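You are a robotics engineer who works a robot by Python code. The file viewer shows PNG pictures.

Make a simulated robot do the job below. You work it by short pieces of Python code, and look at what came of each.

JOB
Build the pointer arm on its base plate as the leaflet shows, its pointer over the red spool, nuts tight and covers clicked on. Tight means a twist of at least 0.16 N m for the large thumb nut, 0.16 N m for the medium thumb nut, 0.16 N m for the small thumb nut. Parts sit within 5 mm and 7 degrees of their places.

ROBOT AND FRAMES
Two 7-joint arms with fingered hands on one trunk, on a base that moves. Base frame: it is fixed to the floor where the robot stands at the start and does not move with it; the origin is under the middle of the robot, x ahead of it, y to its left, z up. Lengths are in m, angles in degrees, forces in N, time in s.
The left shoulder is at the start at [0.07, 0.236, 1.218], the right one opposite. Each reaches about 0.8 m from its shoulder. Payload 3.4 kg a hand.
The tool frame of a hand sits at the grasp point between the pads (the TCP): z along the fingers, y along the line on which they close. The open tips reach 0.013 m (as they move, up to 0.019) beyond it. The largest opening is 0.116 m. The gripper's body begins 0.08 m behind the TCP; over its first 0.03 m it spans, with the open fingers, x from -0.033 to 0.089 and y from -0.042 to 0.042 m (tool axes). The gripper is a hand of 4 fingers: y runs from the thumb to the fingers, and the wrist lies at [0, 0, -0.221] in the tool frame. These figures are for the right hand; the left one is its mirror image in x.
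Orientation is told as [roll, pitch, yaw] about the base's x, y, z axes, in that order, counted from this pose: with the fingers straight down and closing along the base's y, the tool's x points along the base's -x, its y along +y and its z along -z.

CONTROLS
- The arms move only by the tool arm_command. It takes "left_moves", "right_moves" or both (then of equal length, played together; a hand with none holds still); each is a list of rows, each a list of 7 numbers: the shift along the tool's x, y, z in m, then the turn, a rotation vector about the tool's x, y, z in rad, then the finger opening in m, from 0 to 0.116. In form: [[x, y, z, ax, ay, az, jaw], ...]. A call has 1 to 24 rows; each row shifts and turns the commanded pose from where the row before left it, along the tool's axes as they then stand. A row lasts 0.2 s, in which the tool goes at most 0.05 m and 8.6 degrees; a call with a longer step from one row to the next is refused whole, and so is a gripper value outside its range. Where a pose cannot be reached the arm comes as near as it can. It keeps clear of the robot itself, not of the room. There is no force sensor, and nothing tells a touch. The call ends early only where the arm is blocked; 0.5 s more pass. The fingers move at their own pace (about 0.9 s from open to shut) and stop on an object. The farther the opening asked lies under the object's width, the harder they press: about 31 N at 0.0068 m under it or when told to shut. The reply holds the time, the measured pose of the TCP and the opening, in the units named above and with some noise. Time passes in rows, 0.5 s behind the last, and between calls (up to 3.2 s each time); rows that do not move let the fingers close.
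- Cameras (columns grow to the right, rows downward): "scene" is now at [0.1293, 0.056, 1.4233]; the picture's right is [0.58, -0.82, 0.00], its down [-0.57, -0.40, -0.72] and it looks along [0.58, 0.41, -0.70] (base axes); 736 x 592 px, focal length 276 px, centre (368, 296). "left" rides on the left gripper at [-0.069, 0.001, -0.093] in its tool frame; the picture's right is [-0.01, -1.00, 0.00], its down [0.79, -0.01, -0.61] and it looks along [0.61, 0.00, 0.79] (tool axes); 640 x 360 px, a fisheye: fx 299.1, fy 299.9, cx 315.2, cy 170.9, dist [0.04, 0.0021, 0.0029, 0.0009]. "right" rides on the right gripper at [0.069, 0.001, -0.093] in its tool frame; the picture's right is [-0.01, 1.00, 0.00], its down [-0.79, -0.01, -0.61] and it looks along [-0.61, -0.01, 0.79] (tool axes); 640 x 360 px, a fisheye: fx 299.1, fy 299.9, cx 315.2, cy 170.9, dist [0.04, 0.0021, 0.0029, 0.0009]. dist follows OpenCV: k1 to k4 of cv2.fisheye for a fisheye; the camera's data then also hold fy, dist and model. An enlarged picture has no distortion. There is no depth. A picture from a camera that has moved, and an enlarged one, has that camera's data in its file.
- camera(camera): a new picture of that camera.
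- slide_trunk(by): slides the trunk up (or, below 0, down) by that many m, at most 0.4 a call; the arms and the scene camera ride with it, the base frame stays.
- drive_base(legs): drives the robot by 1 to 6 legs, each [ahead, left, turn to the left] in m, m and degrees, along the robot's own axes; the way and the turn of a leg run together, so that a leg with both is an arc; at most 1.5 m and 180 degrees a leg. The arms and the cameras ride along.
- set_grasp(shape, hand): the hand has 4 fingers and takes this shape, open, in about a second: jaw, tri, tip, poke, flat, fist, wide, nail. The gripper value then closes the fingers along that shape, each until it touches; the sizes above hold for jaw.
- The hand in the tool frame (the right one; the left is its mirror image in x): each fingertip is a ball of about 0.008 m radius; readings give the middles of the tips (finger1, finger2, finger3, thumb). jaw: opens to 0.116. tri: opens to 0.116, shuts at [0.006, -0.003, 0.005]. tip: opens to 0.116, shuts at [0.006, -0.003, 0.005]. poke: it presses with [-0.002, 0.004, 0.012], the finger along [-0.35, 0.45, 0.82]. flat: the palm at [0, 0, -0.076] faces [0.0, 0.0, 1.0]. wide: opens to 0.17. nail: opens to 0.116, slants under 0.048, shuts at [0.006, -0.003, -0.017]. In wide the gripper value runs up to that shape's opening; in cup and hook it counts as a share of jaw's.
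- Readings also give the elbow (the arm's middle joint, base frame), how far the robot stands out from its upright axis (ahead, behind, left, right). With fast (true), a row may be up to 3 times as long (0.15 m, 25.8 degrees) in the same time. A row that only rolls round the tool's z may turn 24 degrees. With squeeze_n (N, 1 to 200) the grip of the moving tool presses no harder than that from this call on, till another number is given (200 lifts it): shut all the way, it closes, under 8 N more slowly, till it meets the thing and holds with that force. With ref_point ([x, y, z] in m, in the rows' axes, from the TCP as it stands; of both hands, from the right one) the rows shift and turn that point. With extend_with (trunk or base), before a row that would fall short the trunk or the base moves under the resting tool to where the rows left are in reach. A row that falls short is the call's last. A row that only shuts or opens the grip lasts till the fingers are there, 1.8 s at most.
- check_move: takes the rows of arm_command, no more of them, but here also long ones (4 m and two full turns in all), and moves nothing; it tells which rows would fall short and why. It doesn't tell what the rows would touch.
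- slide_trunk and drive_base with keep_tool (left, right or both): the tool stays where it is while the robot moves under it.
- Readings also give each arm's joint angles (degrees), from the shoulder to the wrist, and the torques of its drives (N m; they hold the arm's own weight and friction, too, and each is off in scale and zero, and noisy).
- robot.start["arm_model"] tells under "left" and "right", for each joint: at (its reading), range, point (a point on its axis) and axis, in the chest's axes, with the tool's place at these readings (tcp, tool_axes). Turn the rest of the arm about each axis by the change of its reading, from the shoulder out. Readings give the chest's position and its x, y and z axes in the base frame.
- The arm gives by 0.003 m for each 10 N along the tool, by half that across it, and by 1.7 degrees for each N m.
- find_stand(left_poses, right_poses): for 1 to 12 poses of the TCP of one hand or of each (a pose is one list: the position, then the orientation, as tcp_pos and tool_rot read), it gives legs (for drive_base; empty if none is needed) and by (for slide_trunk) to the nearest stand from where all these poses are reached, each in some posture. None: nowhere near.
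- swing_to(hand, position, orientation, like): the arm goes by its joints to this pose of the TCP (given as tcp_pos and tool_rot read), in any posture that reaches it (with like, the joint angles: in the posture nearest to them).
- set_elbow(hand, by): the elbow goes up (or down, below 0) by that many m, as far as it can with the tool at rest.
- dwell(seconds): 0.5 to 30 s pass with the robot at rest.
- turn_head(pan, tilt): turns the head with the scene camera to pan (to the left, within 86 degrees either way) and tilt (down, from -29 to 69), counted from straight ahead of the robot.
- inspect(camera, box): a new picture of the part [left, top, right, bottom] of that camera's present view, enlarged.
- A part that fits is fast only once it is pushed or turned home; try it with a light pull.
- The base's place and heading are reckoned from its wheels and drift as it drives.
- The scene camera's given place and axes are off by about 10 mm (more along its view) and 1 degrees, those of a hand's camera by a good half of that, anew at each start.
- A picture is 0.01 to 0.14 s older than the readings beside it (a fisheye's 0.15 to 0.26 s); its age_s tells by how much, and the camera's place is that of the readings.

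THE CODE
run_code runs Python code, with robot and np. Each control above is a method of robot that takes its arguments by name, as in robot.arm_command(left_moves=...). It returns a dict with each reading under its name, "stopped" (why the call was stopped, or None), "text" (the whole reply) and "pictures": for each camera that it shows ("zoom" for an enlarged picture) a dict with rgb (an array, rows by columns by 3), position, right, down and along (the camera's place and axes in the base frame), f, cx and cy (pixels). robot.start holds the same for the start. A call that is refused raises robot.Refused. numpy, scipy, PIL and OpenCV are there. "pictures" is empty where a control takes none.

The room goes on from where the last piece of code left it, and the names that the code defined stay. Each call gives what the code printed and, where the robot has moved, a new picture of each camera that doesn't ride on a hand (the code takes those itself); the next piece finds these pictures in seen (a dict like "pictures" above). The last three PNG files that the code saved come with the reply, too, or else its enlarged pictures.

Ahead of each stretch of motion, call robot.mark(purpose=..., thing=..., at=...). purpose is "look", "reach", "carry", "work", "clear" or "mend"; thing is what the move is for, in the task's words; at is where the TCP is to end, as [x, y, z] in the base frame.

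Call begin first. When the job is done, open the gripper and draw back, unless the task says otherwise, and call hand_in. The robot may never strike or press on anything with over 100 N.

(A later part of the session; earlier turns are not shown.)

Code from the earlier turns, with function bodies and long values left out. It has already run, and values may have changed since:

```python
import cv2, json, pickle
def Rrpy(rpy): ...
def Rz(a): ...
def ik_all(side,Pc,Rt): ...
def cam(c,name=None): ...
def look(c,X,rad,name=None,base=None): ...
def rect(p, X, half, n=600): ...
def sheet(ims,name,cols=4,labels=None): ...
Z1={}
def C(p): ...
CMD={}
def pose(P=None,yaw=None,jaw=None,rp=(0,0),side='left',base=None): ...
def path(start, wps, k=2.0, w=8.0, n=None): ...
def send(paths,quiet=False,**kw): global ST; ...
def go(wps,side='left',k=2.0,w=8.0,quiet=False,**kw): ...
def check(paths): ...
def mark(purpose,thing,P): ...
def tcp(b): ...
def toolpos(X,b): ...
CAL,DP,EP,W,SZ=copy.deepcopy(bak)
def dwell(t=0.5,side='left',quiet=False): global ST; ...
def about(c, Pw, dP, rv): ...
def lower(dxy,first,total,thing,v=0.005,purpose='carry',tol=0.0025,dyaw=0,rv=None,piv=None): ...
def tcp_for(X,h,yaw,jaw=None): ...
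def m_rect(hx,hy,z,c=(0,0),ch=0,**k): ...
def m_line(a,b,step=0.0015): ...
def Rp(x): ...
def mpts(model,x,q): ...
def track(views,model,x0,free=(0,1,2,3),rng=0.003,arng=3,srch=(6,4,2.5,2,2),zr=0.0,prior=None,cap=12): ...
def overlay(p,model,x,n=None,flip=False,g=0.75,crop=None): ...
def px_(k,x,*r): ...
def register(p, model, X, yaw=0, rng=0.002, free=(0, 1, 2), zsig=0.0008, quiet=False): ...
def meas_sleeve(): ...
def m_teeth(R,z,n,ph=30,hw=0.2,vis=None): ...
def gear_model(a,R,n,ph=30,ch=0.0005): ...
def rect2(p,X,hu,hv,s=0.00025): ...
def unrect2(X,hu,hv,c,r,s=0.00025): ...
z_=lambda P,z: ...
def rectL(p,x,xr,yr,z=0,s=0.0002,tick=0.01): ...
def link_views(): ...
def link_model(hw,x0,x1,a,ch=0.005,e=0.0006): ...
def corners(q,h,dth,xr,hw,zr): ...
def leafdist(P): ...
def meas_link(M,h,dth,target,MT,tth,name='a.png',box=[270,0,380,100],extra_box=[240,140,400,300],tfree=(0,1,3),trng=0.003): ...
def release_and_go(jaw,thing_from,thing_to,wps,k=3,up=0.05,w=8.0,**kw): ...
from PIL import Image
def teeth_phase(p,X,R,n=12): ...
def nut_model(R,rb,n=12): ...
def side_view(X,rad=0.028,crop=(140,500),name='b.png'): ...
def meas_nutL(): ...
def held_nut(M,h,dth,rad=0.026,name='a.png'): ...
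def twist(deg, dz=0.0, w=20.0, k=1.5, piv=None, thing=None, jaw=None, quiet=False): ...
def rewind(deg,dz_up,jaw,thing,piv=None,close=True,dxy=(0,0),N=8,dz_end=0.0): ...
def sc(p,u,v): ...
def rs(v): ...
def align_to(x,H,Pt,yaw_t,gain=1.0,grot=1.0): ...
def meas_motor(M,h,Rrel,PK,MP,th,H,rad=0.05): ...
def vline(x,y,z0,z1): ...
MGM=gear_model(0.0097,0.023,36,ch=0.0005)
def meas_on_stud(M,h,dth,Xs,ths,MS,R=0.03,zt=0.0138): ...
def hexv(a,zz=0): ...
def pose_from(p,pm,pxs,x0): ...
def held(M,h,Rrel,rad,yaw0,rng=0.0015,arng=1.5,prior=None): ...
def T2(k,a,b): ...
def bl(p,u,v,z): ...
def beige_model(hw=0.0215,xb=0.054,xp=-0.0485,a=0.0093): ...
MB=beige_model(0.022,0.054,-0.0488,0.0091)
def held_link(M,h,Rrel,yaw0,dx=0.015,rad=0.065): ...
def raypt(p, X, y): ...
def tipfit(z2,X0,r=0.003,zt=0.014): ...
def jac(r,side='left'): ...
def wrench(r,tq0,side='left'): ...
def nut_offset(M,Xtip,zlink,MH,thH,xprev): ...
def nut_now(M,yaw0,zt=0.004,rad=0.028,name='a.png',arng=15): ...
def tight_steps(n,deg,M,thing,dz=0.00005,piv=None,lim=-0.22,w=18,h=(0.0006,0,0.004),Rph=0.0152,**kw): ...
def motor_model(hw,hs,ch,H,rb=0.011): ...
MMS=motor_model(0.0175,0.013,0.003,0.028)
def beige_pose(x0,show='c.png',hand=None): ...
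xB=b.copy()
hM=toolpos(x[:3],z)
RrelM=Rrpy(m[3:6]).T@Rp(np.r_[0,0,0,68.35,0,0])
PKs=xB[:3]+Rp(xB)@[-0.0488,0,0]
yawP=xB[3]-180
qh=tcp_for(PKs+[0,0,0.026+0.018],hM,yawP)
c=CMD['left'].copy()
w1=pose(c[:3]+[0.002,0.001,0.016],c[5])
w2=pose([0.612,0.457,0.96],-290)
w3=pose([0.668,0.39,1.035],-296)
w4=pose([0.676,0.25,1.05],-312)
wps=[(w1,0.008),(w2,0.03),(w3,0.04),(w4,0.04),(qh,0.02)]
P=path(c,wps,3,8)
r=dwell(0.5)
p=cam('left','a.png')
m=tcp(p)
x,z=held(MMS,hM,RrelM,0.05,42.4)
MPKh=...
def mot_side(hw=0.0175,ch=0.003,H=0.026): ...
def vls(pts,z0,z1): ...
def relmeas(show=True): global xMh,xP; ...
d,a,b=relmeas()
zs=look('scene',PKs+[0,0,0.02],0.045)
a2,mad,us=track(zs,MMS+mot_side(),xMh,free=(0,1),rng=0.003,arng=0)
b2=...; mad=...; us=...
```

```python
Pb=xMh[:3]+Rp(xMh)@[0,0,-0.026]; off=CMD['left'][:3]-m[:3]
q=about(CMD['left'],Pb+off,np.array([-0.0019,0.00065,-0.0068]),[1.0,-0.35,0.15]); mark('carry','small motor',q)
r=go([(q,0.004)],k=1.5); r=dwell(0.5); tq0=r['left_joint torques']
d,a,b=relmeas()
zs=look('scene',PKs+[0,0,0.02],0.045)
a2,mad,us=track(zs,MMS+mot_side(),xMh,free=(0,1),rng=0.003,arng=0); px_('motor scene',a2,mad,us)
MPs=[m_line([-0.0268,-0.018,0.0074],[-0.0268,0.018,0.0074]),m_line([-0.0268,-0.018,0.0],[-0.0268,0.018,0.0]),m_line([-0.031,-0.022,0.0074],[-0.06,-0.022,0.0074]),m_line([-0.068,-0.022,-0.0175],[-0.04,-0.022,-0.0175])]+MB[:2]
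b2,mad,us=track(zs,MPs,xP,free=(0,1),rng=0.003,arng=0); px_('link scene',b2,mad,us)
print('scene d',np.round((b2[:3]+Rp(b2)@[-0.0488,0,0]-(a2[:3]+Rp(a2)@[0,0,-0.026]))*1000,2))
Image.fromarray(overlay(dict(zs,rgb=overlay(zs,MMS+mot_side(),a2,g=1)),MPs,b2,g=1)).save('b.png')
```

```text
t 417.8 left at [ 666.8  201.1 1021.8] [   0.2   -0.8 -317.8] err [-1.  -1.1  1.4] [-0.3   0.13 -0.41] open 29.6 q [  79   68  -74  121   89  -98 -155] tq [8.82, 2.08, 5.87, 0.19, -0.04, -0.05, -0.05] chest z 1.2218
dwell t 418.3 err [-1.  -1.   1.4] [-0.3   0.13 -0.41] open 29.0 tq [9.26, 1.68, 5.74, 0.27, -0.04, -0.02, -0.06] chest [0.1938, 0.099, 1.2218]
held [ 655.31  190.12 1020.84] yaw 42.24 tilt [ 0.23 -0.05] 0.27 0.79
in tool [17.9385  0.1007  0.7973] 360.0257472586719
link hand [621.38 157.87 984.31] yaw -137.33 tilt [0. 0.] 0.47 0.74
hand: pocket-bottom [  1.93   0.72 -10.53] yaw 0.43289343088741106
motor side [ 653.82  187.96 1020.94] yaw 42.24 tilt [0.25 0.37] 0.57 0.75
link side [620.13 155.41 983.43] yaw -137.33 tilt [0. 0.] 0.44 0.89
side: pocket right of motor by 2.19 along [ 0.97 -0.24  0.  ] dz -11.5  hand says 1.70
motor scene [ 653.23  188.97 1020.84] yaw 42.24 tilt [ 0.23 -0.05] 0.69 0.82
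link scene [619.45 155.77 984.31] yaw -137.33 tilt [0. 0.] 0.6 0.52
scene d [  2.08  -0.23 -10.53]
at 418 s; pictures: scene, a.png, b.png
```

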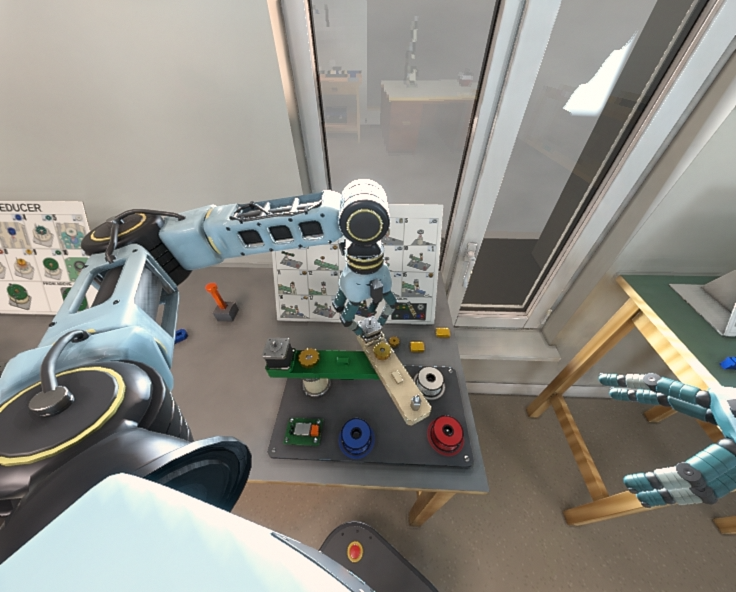

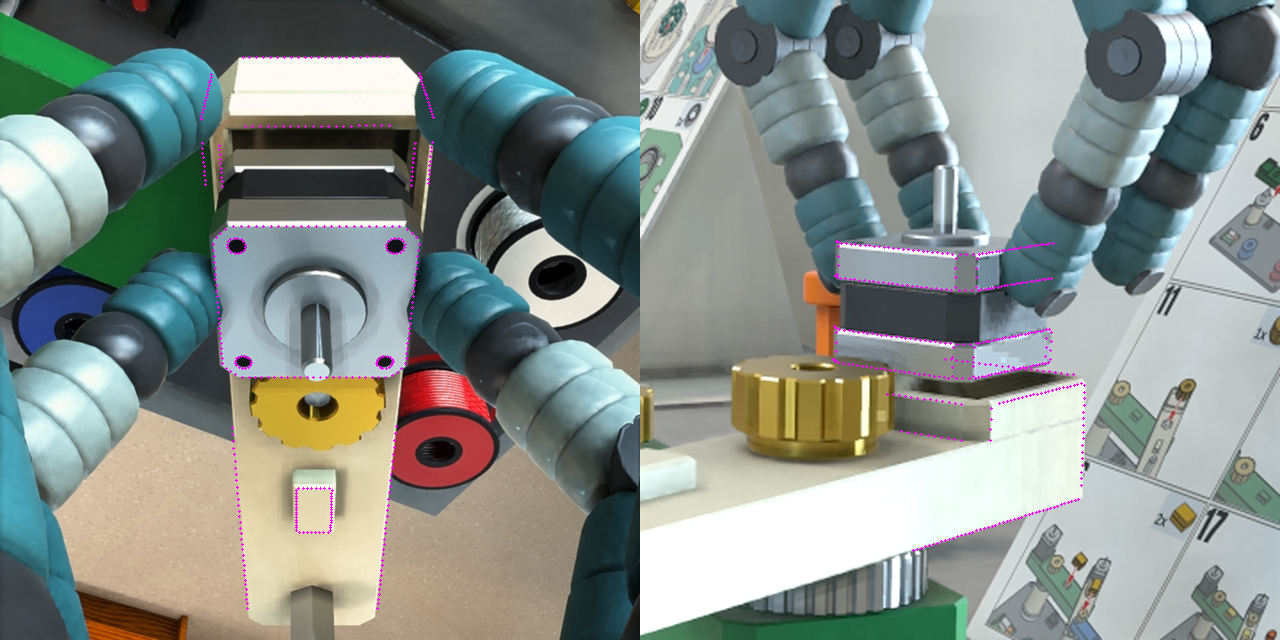

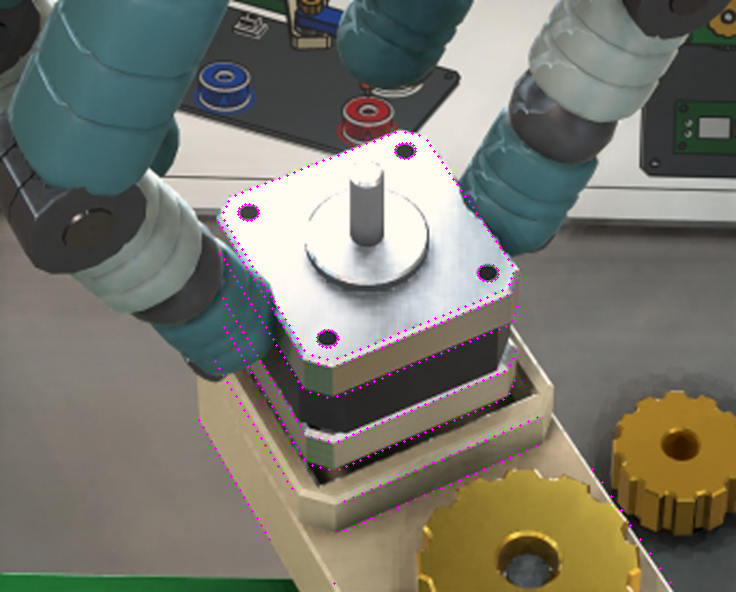

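```python
q=about(CMD['left'],CMD['left'][:3],np.array([0.0015,-0.0001,-0.0018]),[0,0,0.0]); mark('carry','small motor',q)
r=go([(q,0.002)],k=1.0); r=dwell(0.5); tq0=r['left_joint torques']
def scene_rel():
    zs=look('scene',PKs+[0,0,0.02],0.045); xx=xMh.copy(); xl=xP.copy(); xl[2]=0.983; xx[2]=0.983+a[2]-b[2]
    a2,mad,us=track(zs,MMS+mot_side(),xx,free=(0,1),rng=0.004,arng=0); px_('motor scene',a2,mad,us)
    b2,mad,us=track(zs,MPs,np.r_[xB[:2],xl[2:]],free=(0,1),rng=0.002,arng=0); px_('link scene',b2,mad,us)
    print('scene d',np.round((b2[:3]+Rp(b2)@[-0.0488,0,0]-(a2[:3]+Rp(a2)@[0,0,-0.026]))*1000,2))
    Image.fromarray(overlay(dict(zs,rgb=overlay(zs,MMS+mot_side(),a2,g=1)),MPs,b2,g=1)).save('b.png')
d,a,b=relmeas(); scene_rel()
```

```text
t 419.3 left at [ 669.   200.6 1020.6] [   0.2   -0.8 -317.8] err [-0.3 -1.5  2. ] [-0.3   0.13 -0.41] open 29.0 q [  79   68  -74  120   89  -98 -155] tq [8.73, 0.96, 5.71, 0.07, -0.16, 0.04, -0.09] chest z 1.2218
dwell t 419.8 err [-0.1 -1.5  1.9] [-0.3   0.13 -0.41] open 29.0 tq [9.48, 1.57, 5.49, 0.16, -0.06, -0.06, -0.06] chest [0.1938, 0.099, 1.2218]
held [ 655.52  188.69 1019.02] yaw 42.31 tilt [ 0.29 -0.13] 0.26 0.8
in tool [17.9751  0.1426  0.8143] 360.06790384860153
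link hand [618.48 155.74 983.19] yaw -137.62 tilt [0. 0.] 0.25 0.7
hand: pocket-bottom [-1.06 -0.19 -9.83] yaw 0.06798026542695368
motor side [ 656.34  187.58 1019.09] yaw 42.31 tilt [0.26 0.47] 0.65 0.74
link side [620.76 157.78 983.  ] yaw -137.62 tilt [0. 0.] 0.44 0.89
side: pocket right of motor by -0.06 along [ 0.97 -0.24  0.  ] dz -10.1  hand says -0.98
motor scene [ 655.77  188.64 1019.08] yaw 42.31 tilt [ 0.29 -0.13] 0.66 0.82
link scene [620.11 156.2  983.  ] yaw -137.62 tilt [0. 0.] 0.45 0.49
scene d [  0.33   0.33 -10.08]
at 420 s; pictures: scene, a.png, b.png
```

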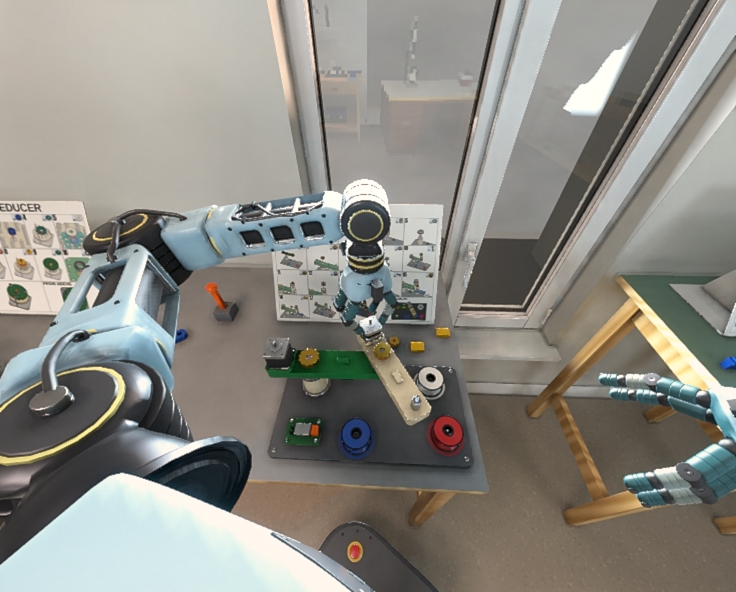

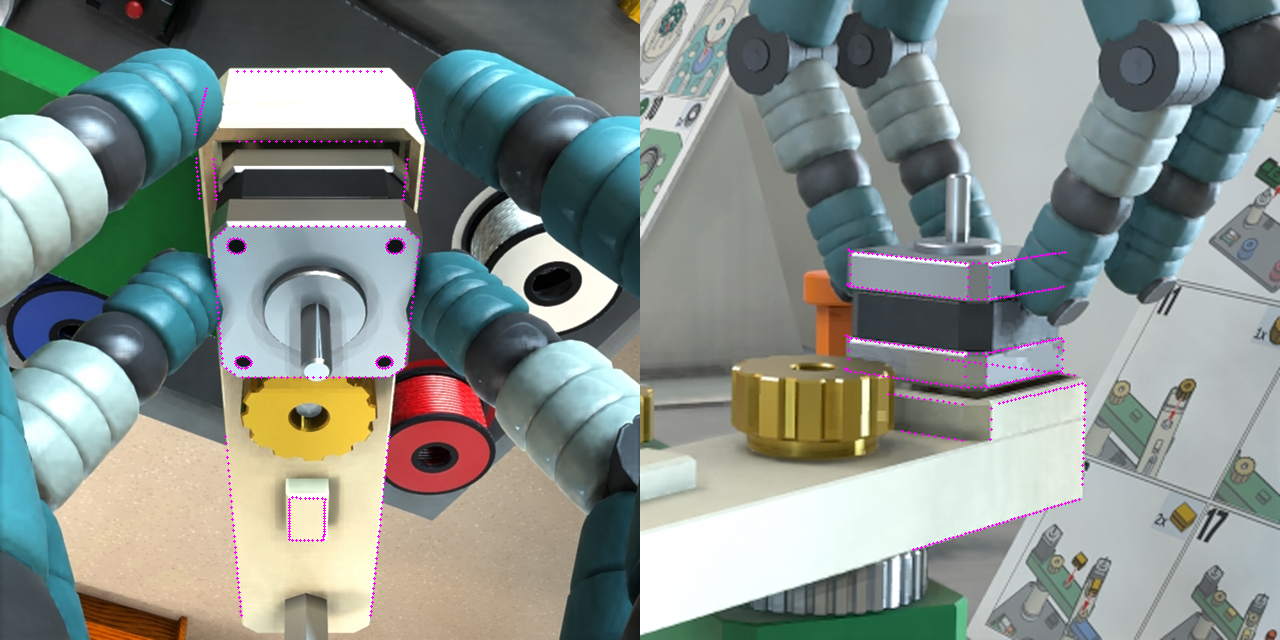

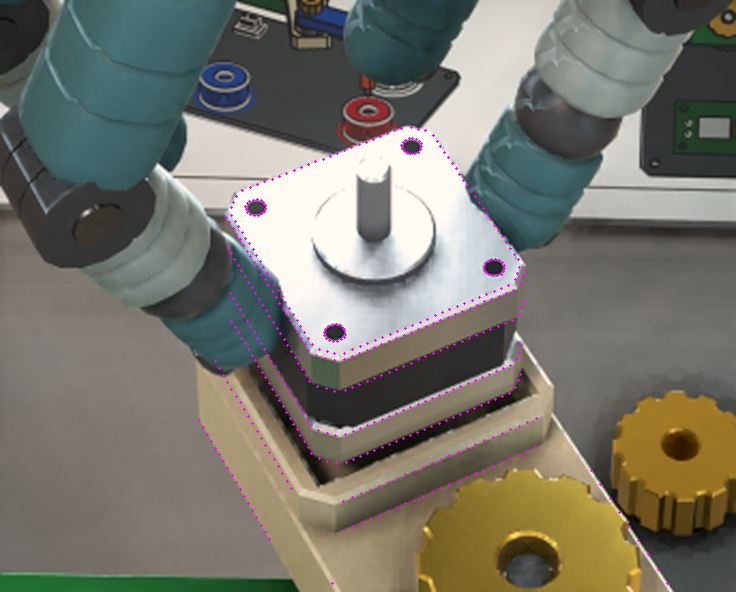

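```python
ok=lower(np.array([-0.0001,0.0001]),0.0055,0.0055,'small motor',v=0.003)
r=dwell(0.5); print(wrench(r,tq0))
d,a,b=relmeas(); s=side_view(PKs+[0,0,0.012],0.04,(60,580),'c.png')
```

```text
t 420.9 left at [ 669.1  200.8 1013.8] [   0.2   -0.8 -317.8] err [-0.1 -1.4  0.7] [-0.3   0.13 -0.41] open 28.9 q [  78   68  -74  120   88  -97 -155] tq [8.93, 1.22, 5.63, -0.02, -0.16, 0.01, -0.04] chest z 1.2218
dwell t 421.5 err [-0.  -1.6  0.6] [-0.3   0.13 -0.41] open 28.9 tq [9.32, 1.94, 5.76, 0.26, -0.1, -0.12, -0.06] chest [0.1937, 0.0989, 1.2218]
[ 0.05 -0.34 -0.54  0.01  0.02  0.  ]
held [ 656.08  188.91 1012.52] yaw 42.16 tilt [-1.14  1.43] 0.21 0.84
in tool [17.8582  0.063   0.8782] 359.99264871162643
link hand [618.74 156.47 982.41] yaw -137.36 tilt [0. 0.] 0.45 0.81
hand: pocket-bottom [-0.79  1.14 -4.12] yaw 0.47464612559929265
motor side [ 656.93  191.25 1012.59] yaw 42.16 tilt [-0.68  1.17] 0.43 0.57
link side [619.96 156.56 982.36] yaw -137.36 tilt [0. 0.] 0.6 0.93
side: pocket right of motor by -0.20 along [ 0.97 -0.24  0.  ] dz -4.2  hand says -1.04
at 421 s; pictures: scene, a.png, c.png
```

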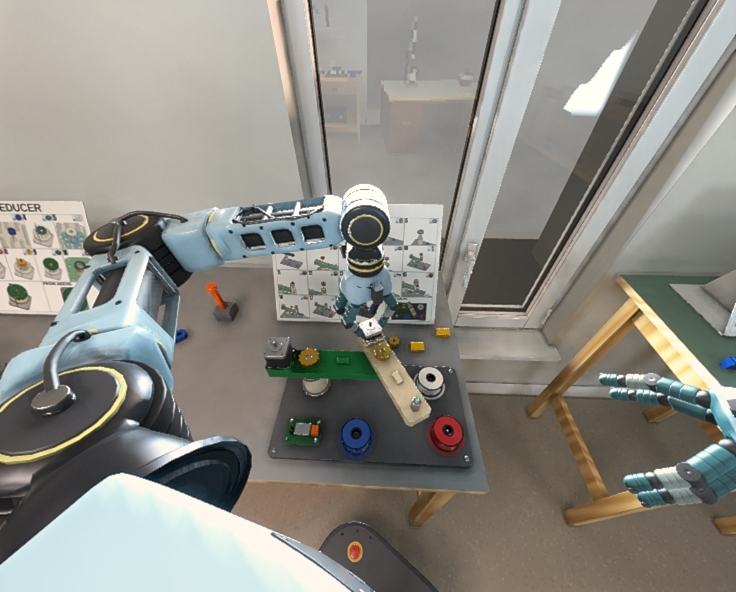

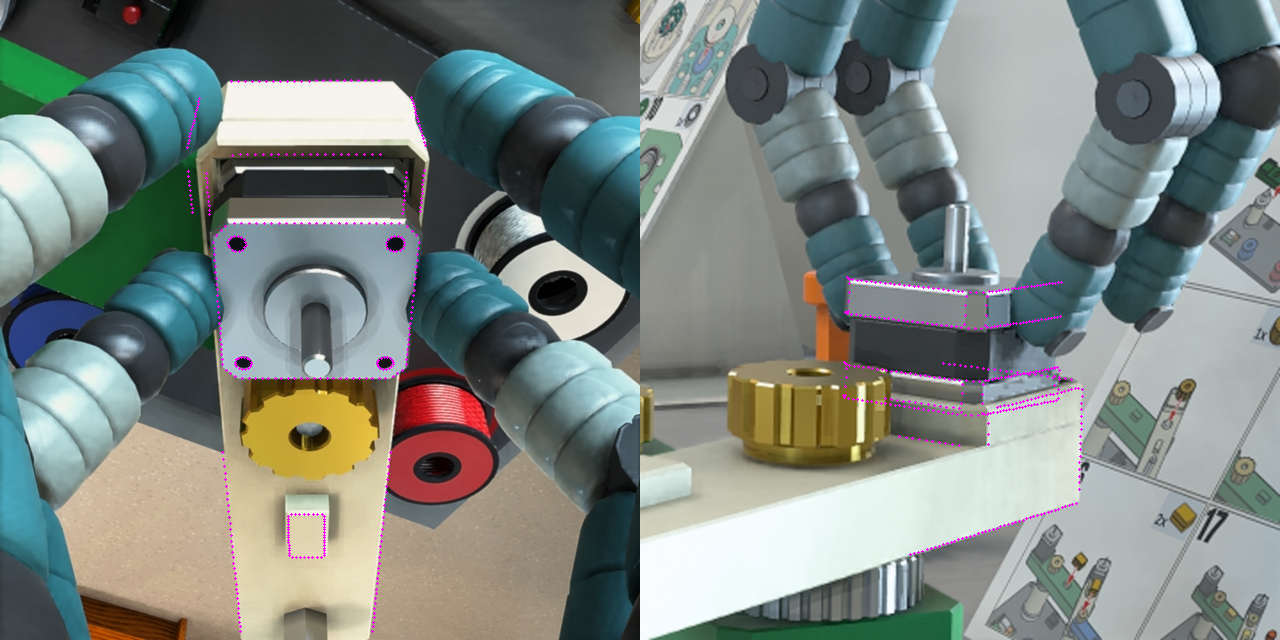

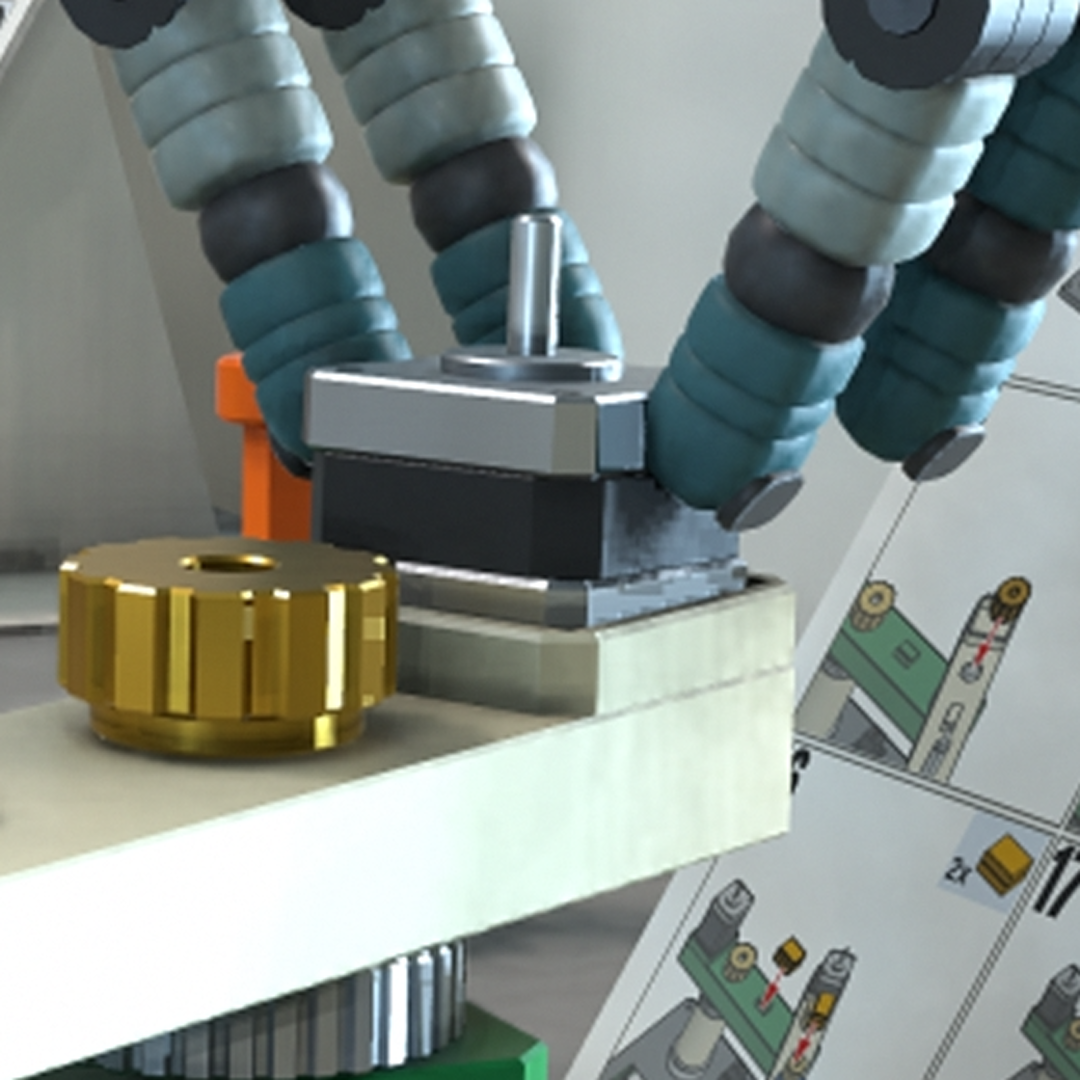

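```python
ok=lower(np.array([0.0002,0.0003]),0.006,0.006,'small motor',v=0.003,tol=0.004)
r=dwell(0.5); print(wrench(r,tq0))
d,a,b=relmeas(); s=side_view(PKs+[0,0,0.012],0.04,(60,580),'c.png')
zg=look('scene',[0.509,0.729,0.86],0.035,'b.png'); Z1[('gearS','SC')]=zg
```

```text
t 422.8 left at [ 668.7  200.2 1010.5] [   0.3   -0.8 -317.7] err [-0.8 -2.3  3.4] [-0.2   0.13 -0.31] open 29.8 q [  78   68  -74  120   87  -96 -156] tq [8.32, 2.53, 5.17, -0.27, -0.32, -0.18, -0.1] chest z 1.2219
dwell t 423.3 err [-0.5 -2.1  3.3] [-0.2   0.13 -0.31] open 29.3 tq [8.76, 2.13, 5.16, 0.01, -0.4, -0.31, -0.1] chest [0.1913, 0.0996, 1.2213]
[-0.87 -1.43  1.45 -0.02  0.04  0.04]
held [ 656.84  188.48 1009.24] yaw 42.63 tilt [0.27 0.61] 0.27 0.82
in tool [18.0974 -0.3685  0.0019] 360.3875225016108
link hand [620.53 156.83 984.61] yaw -136.61 tilt [0. 0.] 0.51 0.77
hand: pocket-bottom [-0.57  1.75  1.37] yaw 0.756633916281281
motor side [ 655.06  186.02 1008.65] yaw 42.63 tilt [0.49 0.67] 0.58 0.63
link side [621.86 158.87 984.69] yaw -136.61 tilt [0. 0.] 0.52 0.42
side: pocket right of motor by 1.00 along [ 0.97 -0.24  0.  ] dz 2.0  hand says -0.98
at 423 s; pictures: scene, a.png, c.png, b.png
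```

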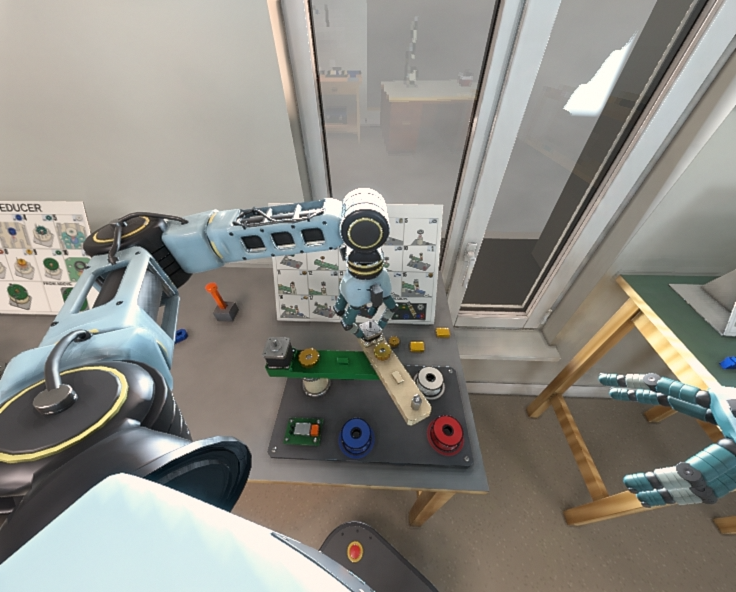

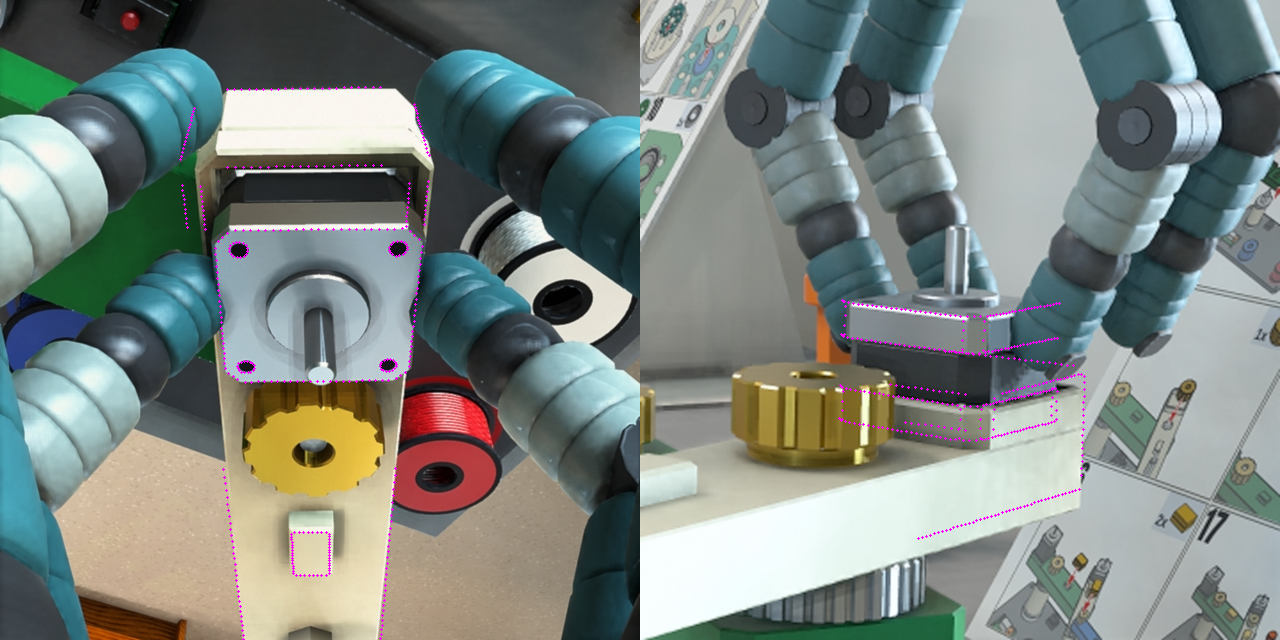

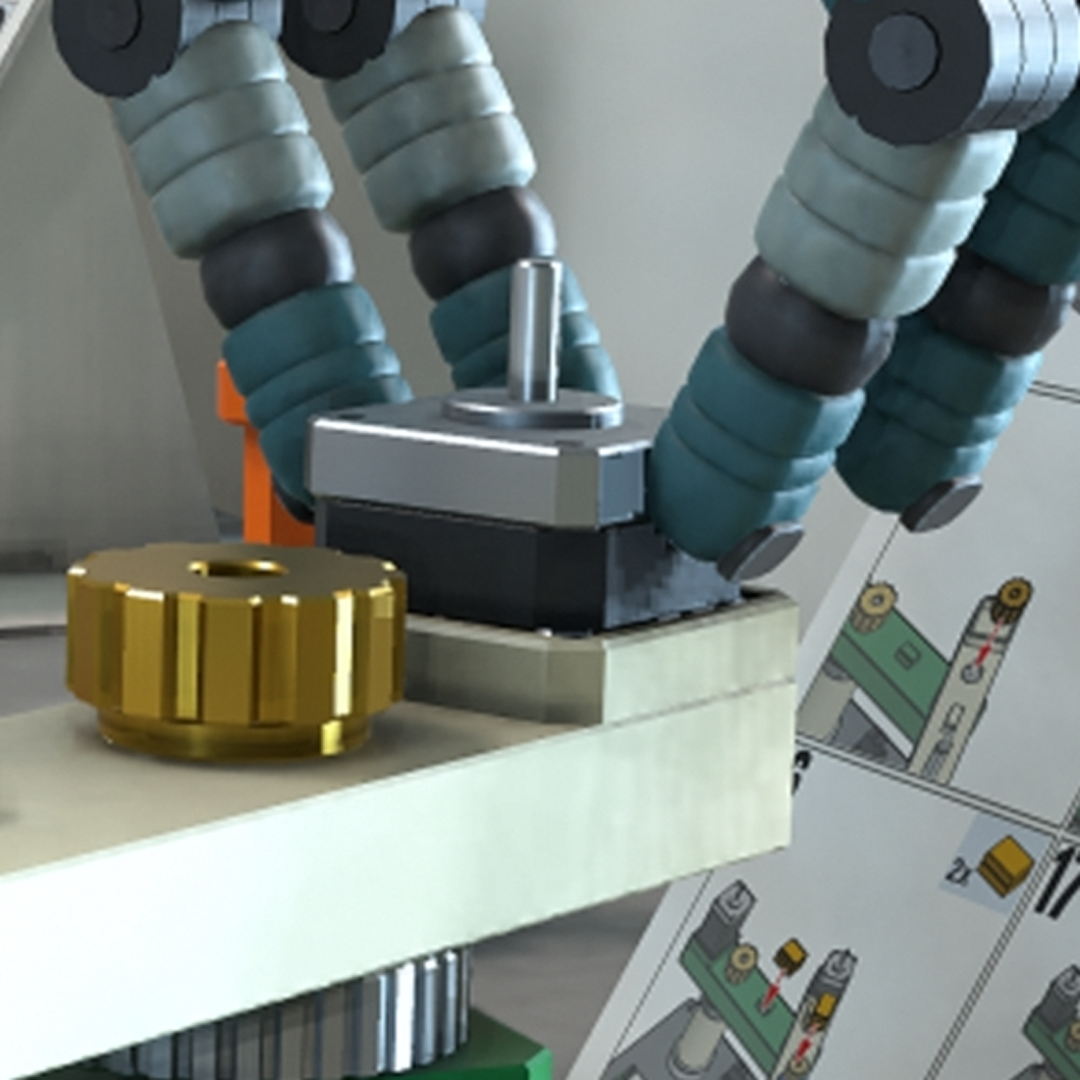

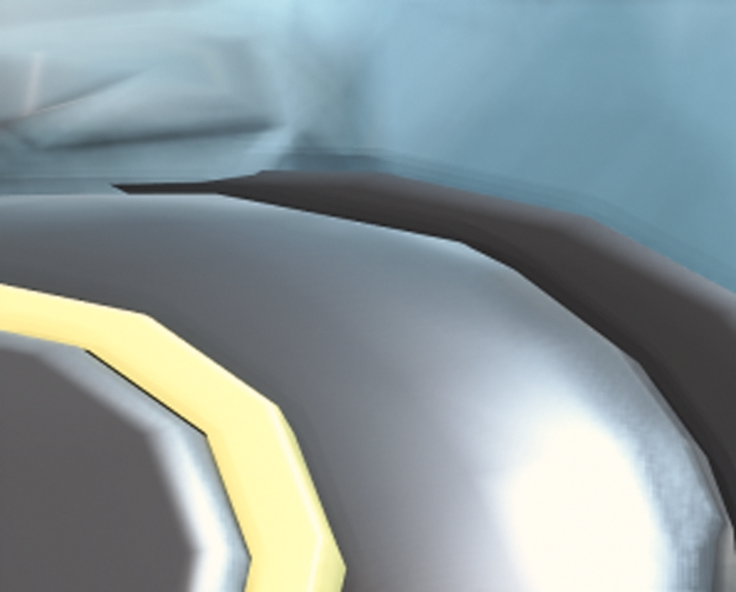

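```python
del Z1[('gearS','SC')]
ks=['SB','left','right','scene','RB']
sheet([cv2.resize(Z1[('gearS',k)]['rgb'],None,fx=0.7,fy=0.7) for k in ks],'a.png',cols=3,labels=ks)
X=np.array([0.509,0.729,0.8593])
sheet([rect(Z1[('gearS',k)],X,0.025,500) for k in ks[:4]],'b.png',cols=2,labels=ks)
kb=['SB','S20','right','scene']
sheet([rect(Z1[('blue',k)],[0.595,0.71,0.8633],0.06,600) for k in kb],'c.png',cols=2,labels=kb)
for e in MGM: print(len(e['P']),np.round(e['P'].min(0)*1000,1),np.round(e['P'].max(0)*1000,1),e['vis'])
```

```text
54 [ -9.7 -10.8   0. ] [ 9.7 10.8  0. ] None
48 [ -9.2 -10.2  -0.5] [ 9.2 10.2 -0.5] in
108 [-22.5 -22.5   0. ] [22.5 22.5  0. ] None
108 [-23.  -23.   -0.5] [23.  23.  -0.5] out
at 423 s; pictures: a.png, b.png, c.png
```

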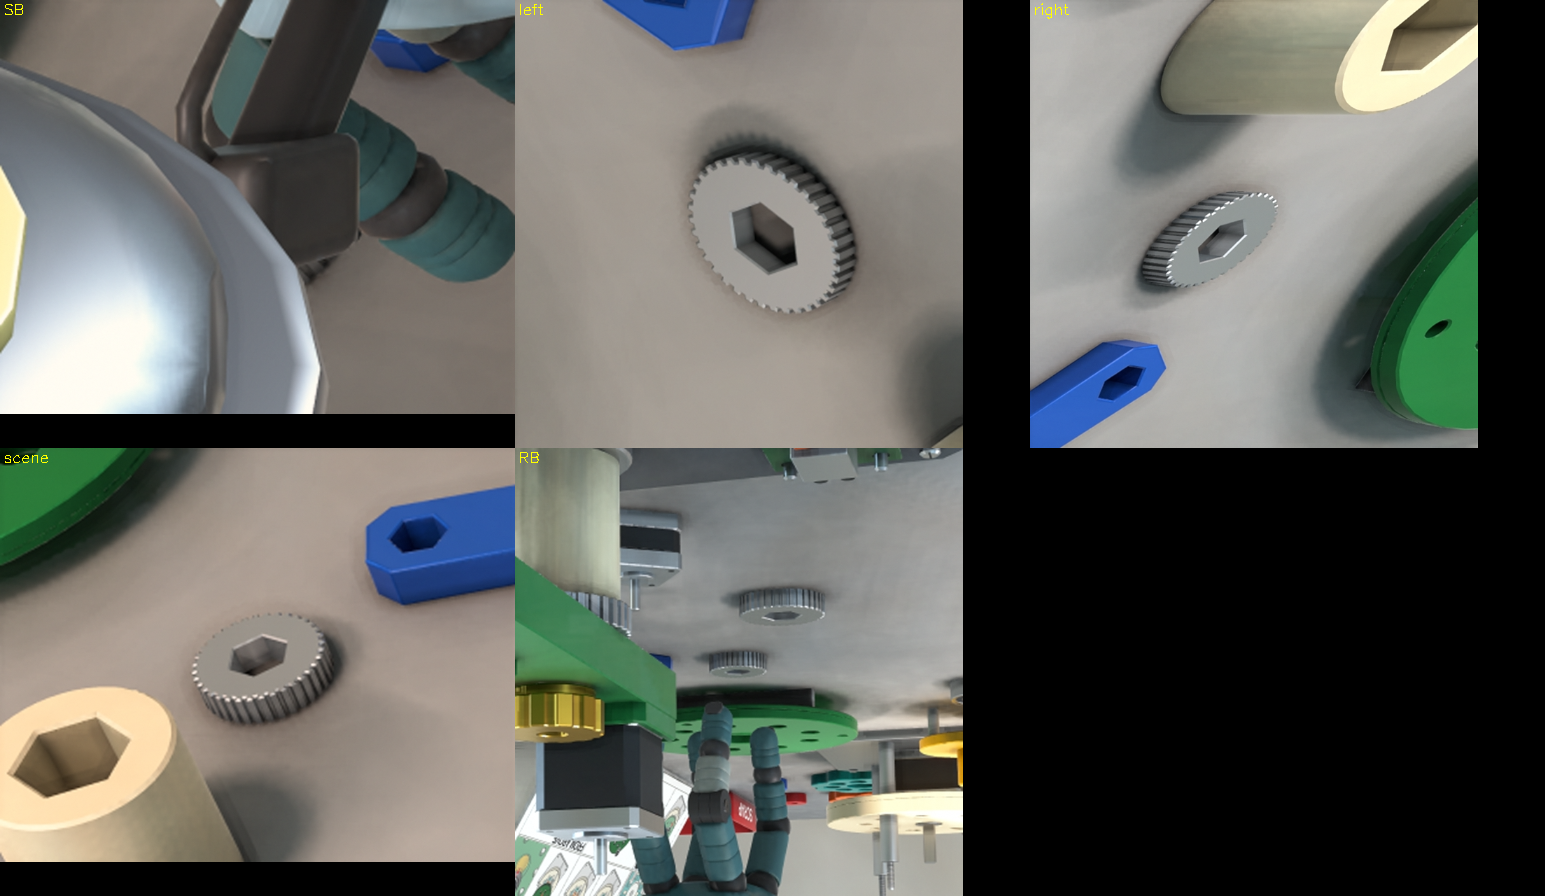

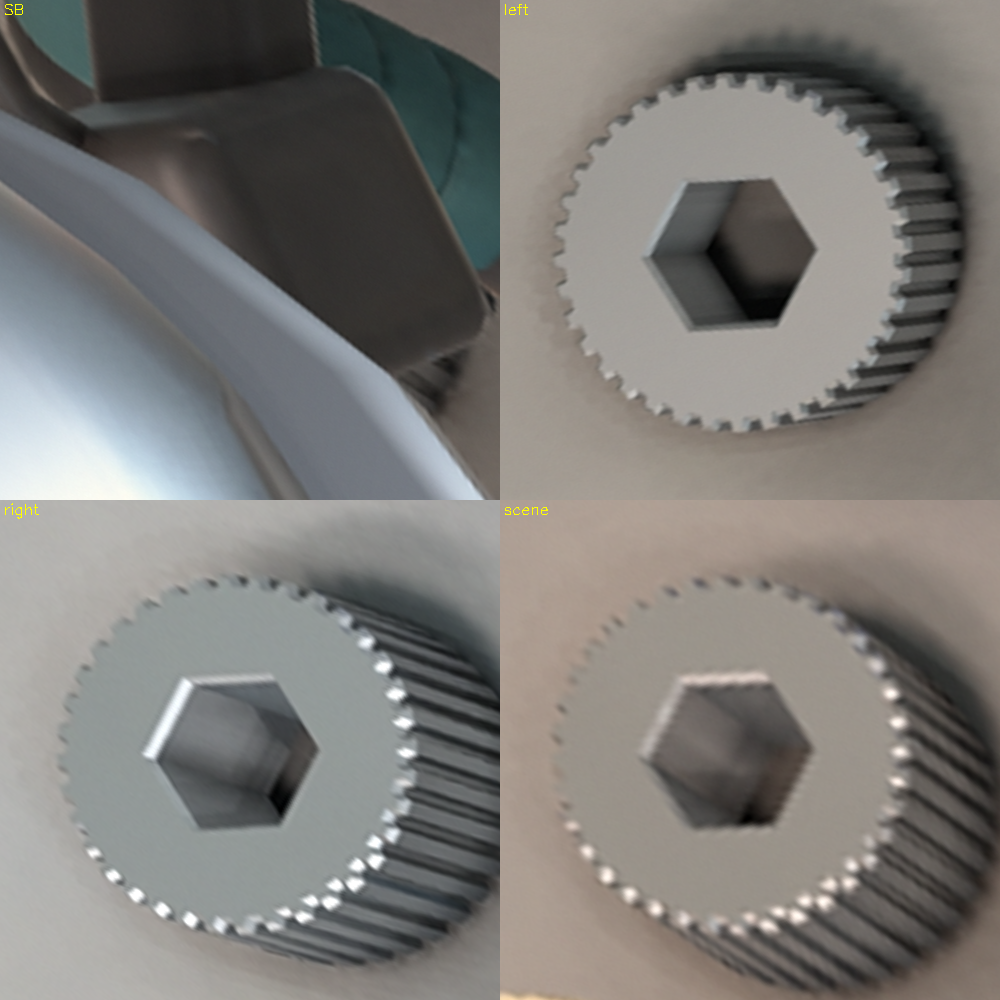

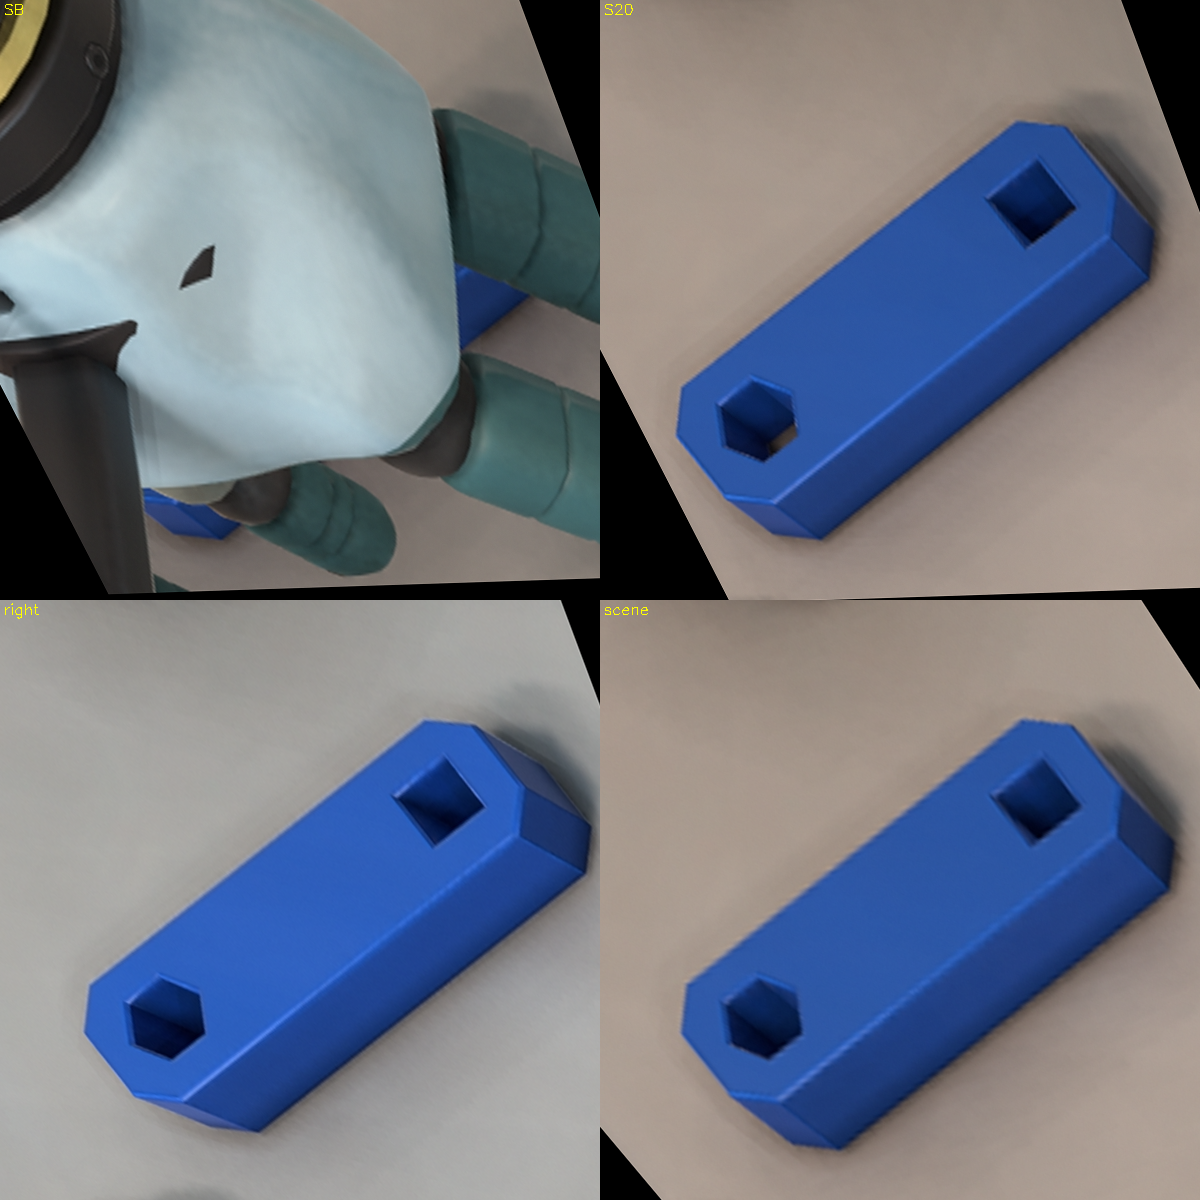

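```python
MGSm=gear_model(0.0077,0.018,36,ph=30)
x0=np.r_[0.509,0.731,0.8593,15.5,0,0]; ims=[]
for k in ('left','right','scene'):
    x,mad,us=track(Z1[('gearS',k)],MGSm,x0,free=(0,1,3),rng=0.003,arng=3); px_(k,x,mad,us); ims.append(overlay(Z1[('gearS',k)],MGSm,x,n=500,crop=1.4))
xG,mad,us=track([Z1[('gearS',k)] for k in ('left','right','scene')],MGSm,x,free=(0,1,2,3),rng=0,arng=0,srch=(8,6,4,3)); px_('all',xG,mad,us)
sheet(ims,'a.png',cols=3)
sheet([rect(Z1[('gearS',k)],xG[:3]-[0,0,0.005],0.10,600) for k in ('right','scene')],'b.png',cols=2)
def j7_at(P,yaw,zc=1.222,stand=(0.1906,0.102,-21.1)):
    Rb=Rz(np.radians(stand[2])); Pc=Rb.T@(np.array(P)-[stand[0],stand[1],zc]); d,Q=ik_all('left',Pc,Rb.T@Rrpy([0,0,yaw]))
    if Q is None: return d,None
    ok=(Q[:,5]<0)&(Q[:,4]>0)&(np.abs(Q[:,2]+90)<25)&(Q[:,0]>0)
    return round(d,3),np.round(Q[ok][::max(1,ok.sum()//3),:7]).astype(int)
print(j7_at([0.495,0.72,0.864],-170)); print(j7_at([0.595,0.71,0.864],-200)); print(j7_at([0.7143,0.6148,0.96],-200))
```

```text
left [508.25 730.93 859.3 ] yaw 15.99 tilt [0. 0.] 0.36 0.9
right [508.33 730.74 859.3 ] yaw 15.89 tilt [0. 0.] 0.29 0.98
scene [508.31 731.33 859.3 ] yaw 15.78 tilt [0. 0.] 0.39 0.94
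all [508.31 730.88 859.39] yaw 16.12 tilt [0. 0.] 0.63 0.98
(np.float64(0.473), array([[ 134,  145, -107,   82,   54,  -95, -118],
       [  81,  129, -115,   82,  101,  -60, -110],
       [  13,  117,  -96,   82,  168,  -35, -142],
       [ 142,  147, -104,   82,   46, -100, -122]]))
(np.float64(0.507), array([[  82,  112, -114,   70,  105,  -62, -135],
       [  38,  108,  -93,   70,  130,  -50, -143],
       [ 179,  141, -108,   70,   13, -106, -161]]))
(np.float64(0.495), array([[  99,  101, -104,   74,   90,  -84, -115],
       [  81,  100,  -91,   74,   94,  -81, -115],
       [  64,  100,  -77,   74,   98,  -78, -116],
       [  48,  102,  -66,   74,  103,  -76, -116]]))
at 423 s; pictures: a.png, b.png
```

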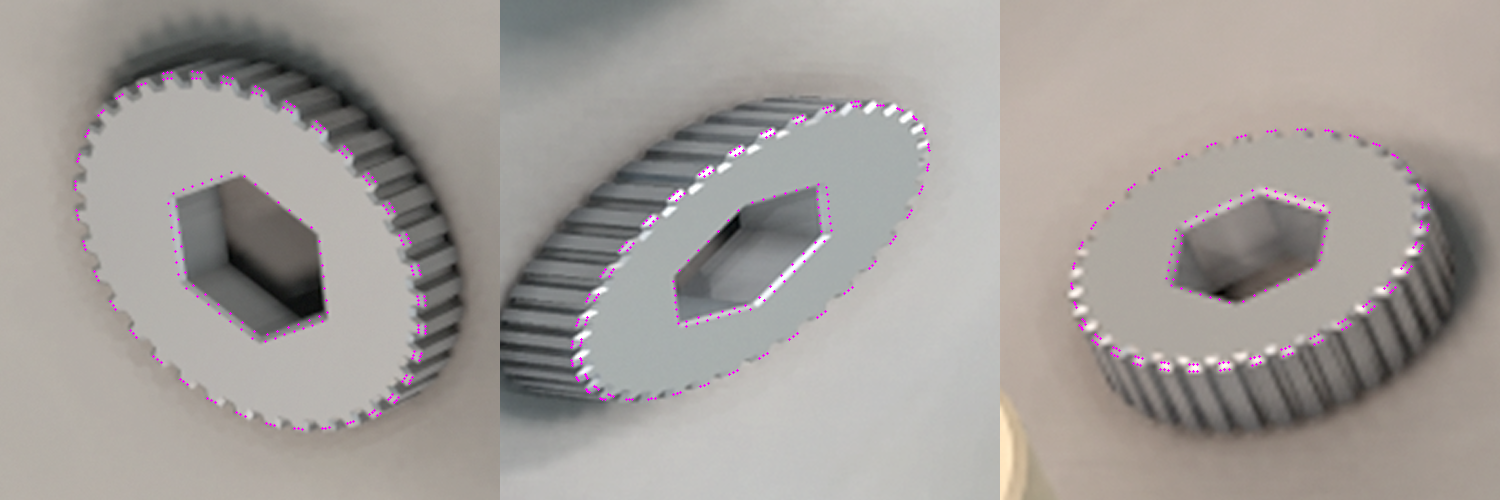

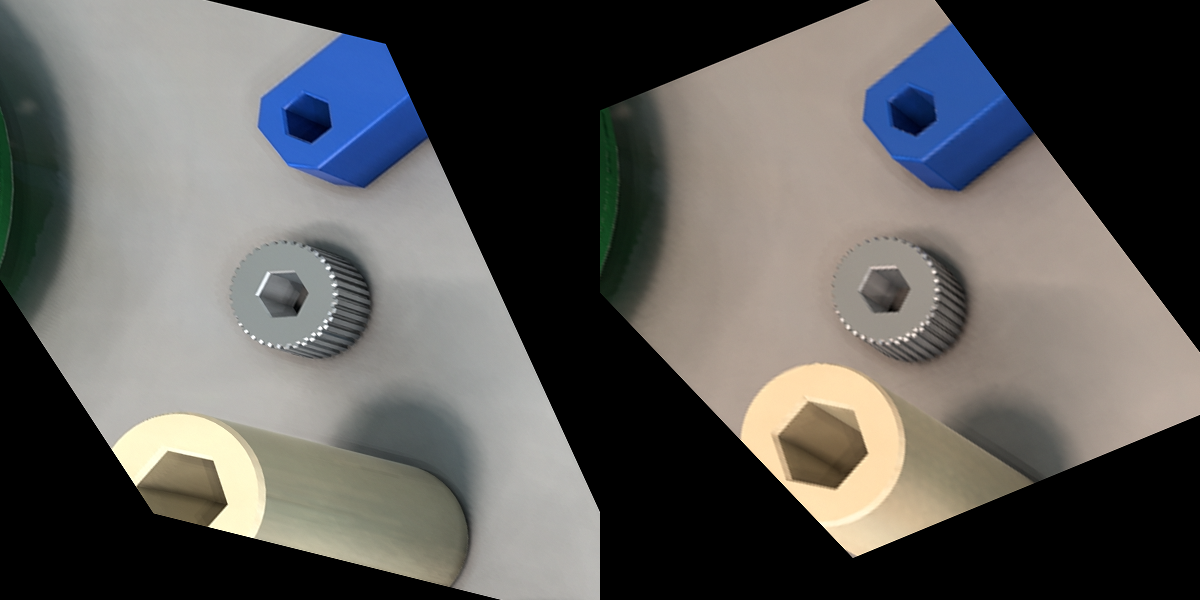

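```python
W['gearS']=xG[:3].copy(); hG=np.array([0.0196,0.0001,0.0045])
qg=tcp_for(W['gearS'],hG,-199,0.047); qh=qg.copy(); qh[2]+=0.022
c=CMD['left'].copy()
w1=pose(c[:3]+[0,0,0.036],c[5],0.043); w2=pose([0.665,0.34,1.06],-285,0.047); w3=pose([0.56,0.62,1.0],-232,0.047); w4=qh.copy(); w4[2]+=0.035; w4[5]=-203
wps=[(w1,0.02),(w2,0.045),(w3,0.048),(w4,0.045),(qh,0.02)]
op=c.copy(); op[6]=0.043; P=path(op,wps,3,8.4); check({'left':np.vstack([P,qg])}); print(np.round(P[:,:3]*1000)[:8],len(P))
```

```text
check 22 rows: every row is in reach
left fingertips at the last pose, as now bent (base frame): [[0.469, 0.72, 0.857], [0.505, 0.706, 0.858], [0.52, 0.75, 0.857], [0.485, 0.761, 0.858]]
[[ 669.  202. 1010.]
 [ 669.  203. 1020.]
 [ 669.  210. 1033.]
 [ 669.  228. 1044.]
 [ 668.  258. 1050.]
 [ 667.  292. 1054.]
 [ 662.  328. 1056.]
 [ 653.  367. 1053.]] 21
at 423 s; pictures: scene
```

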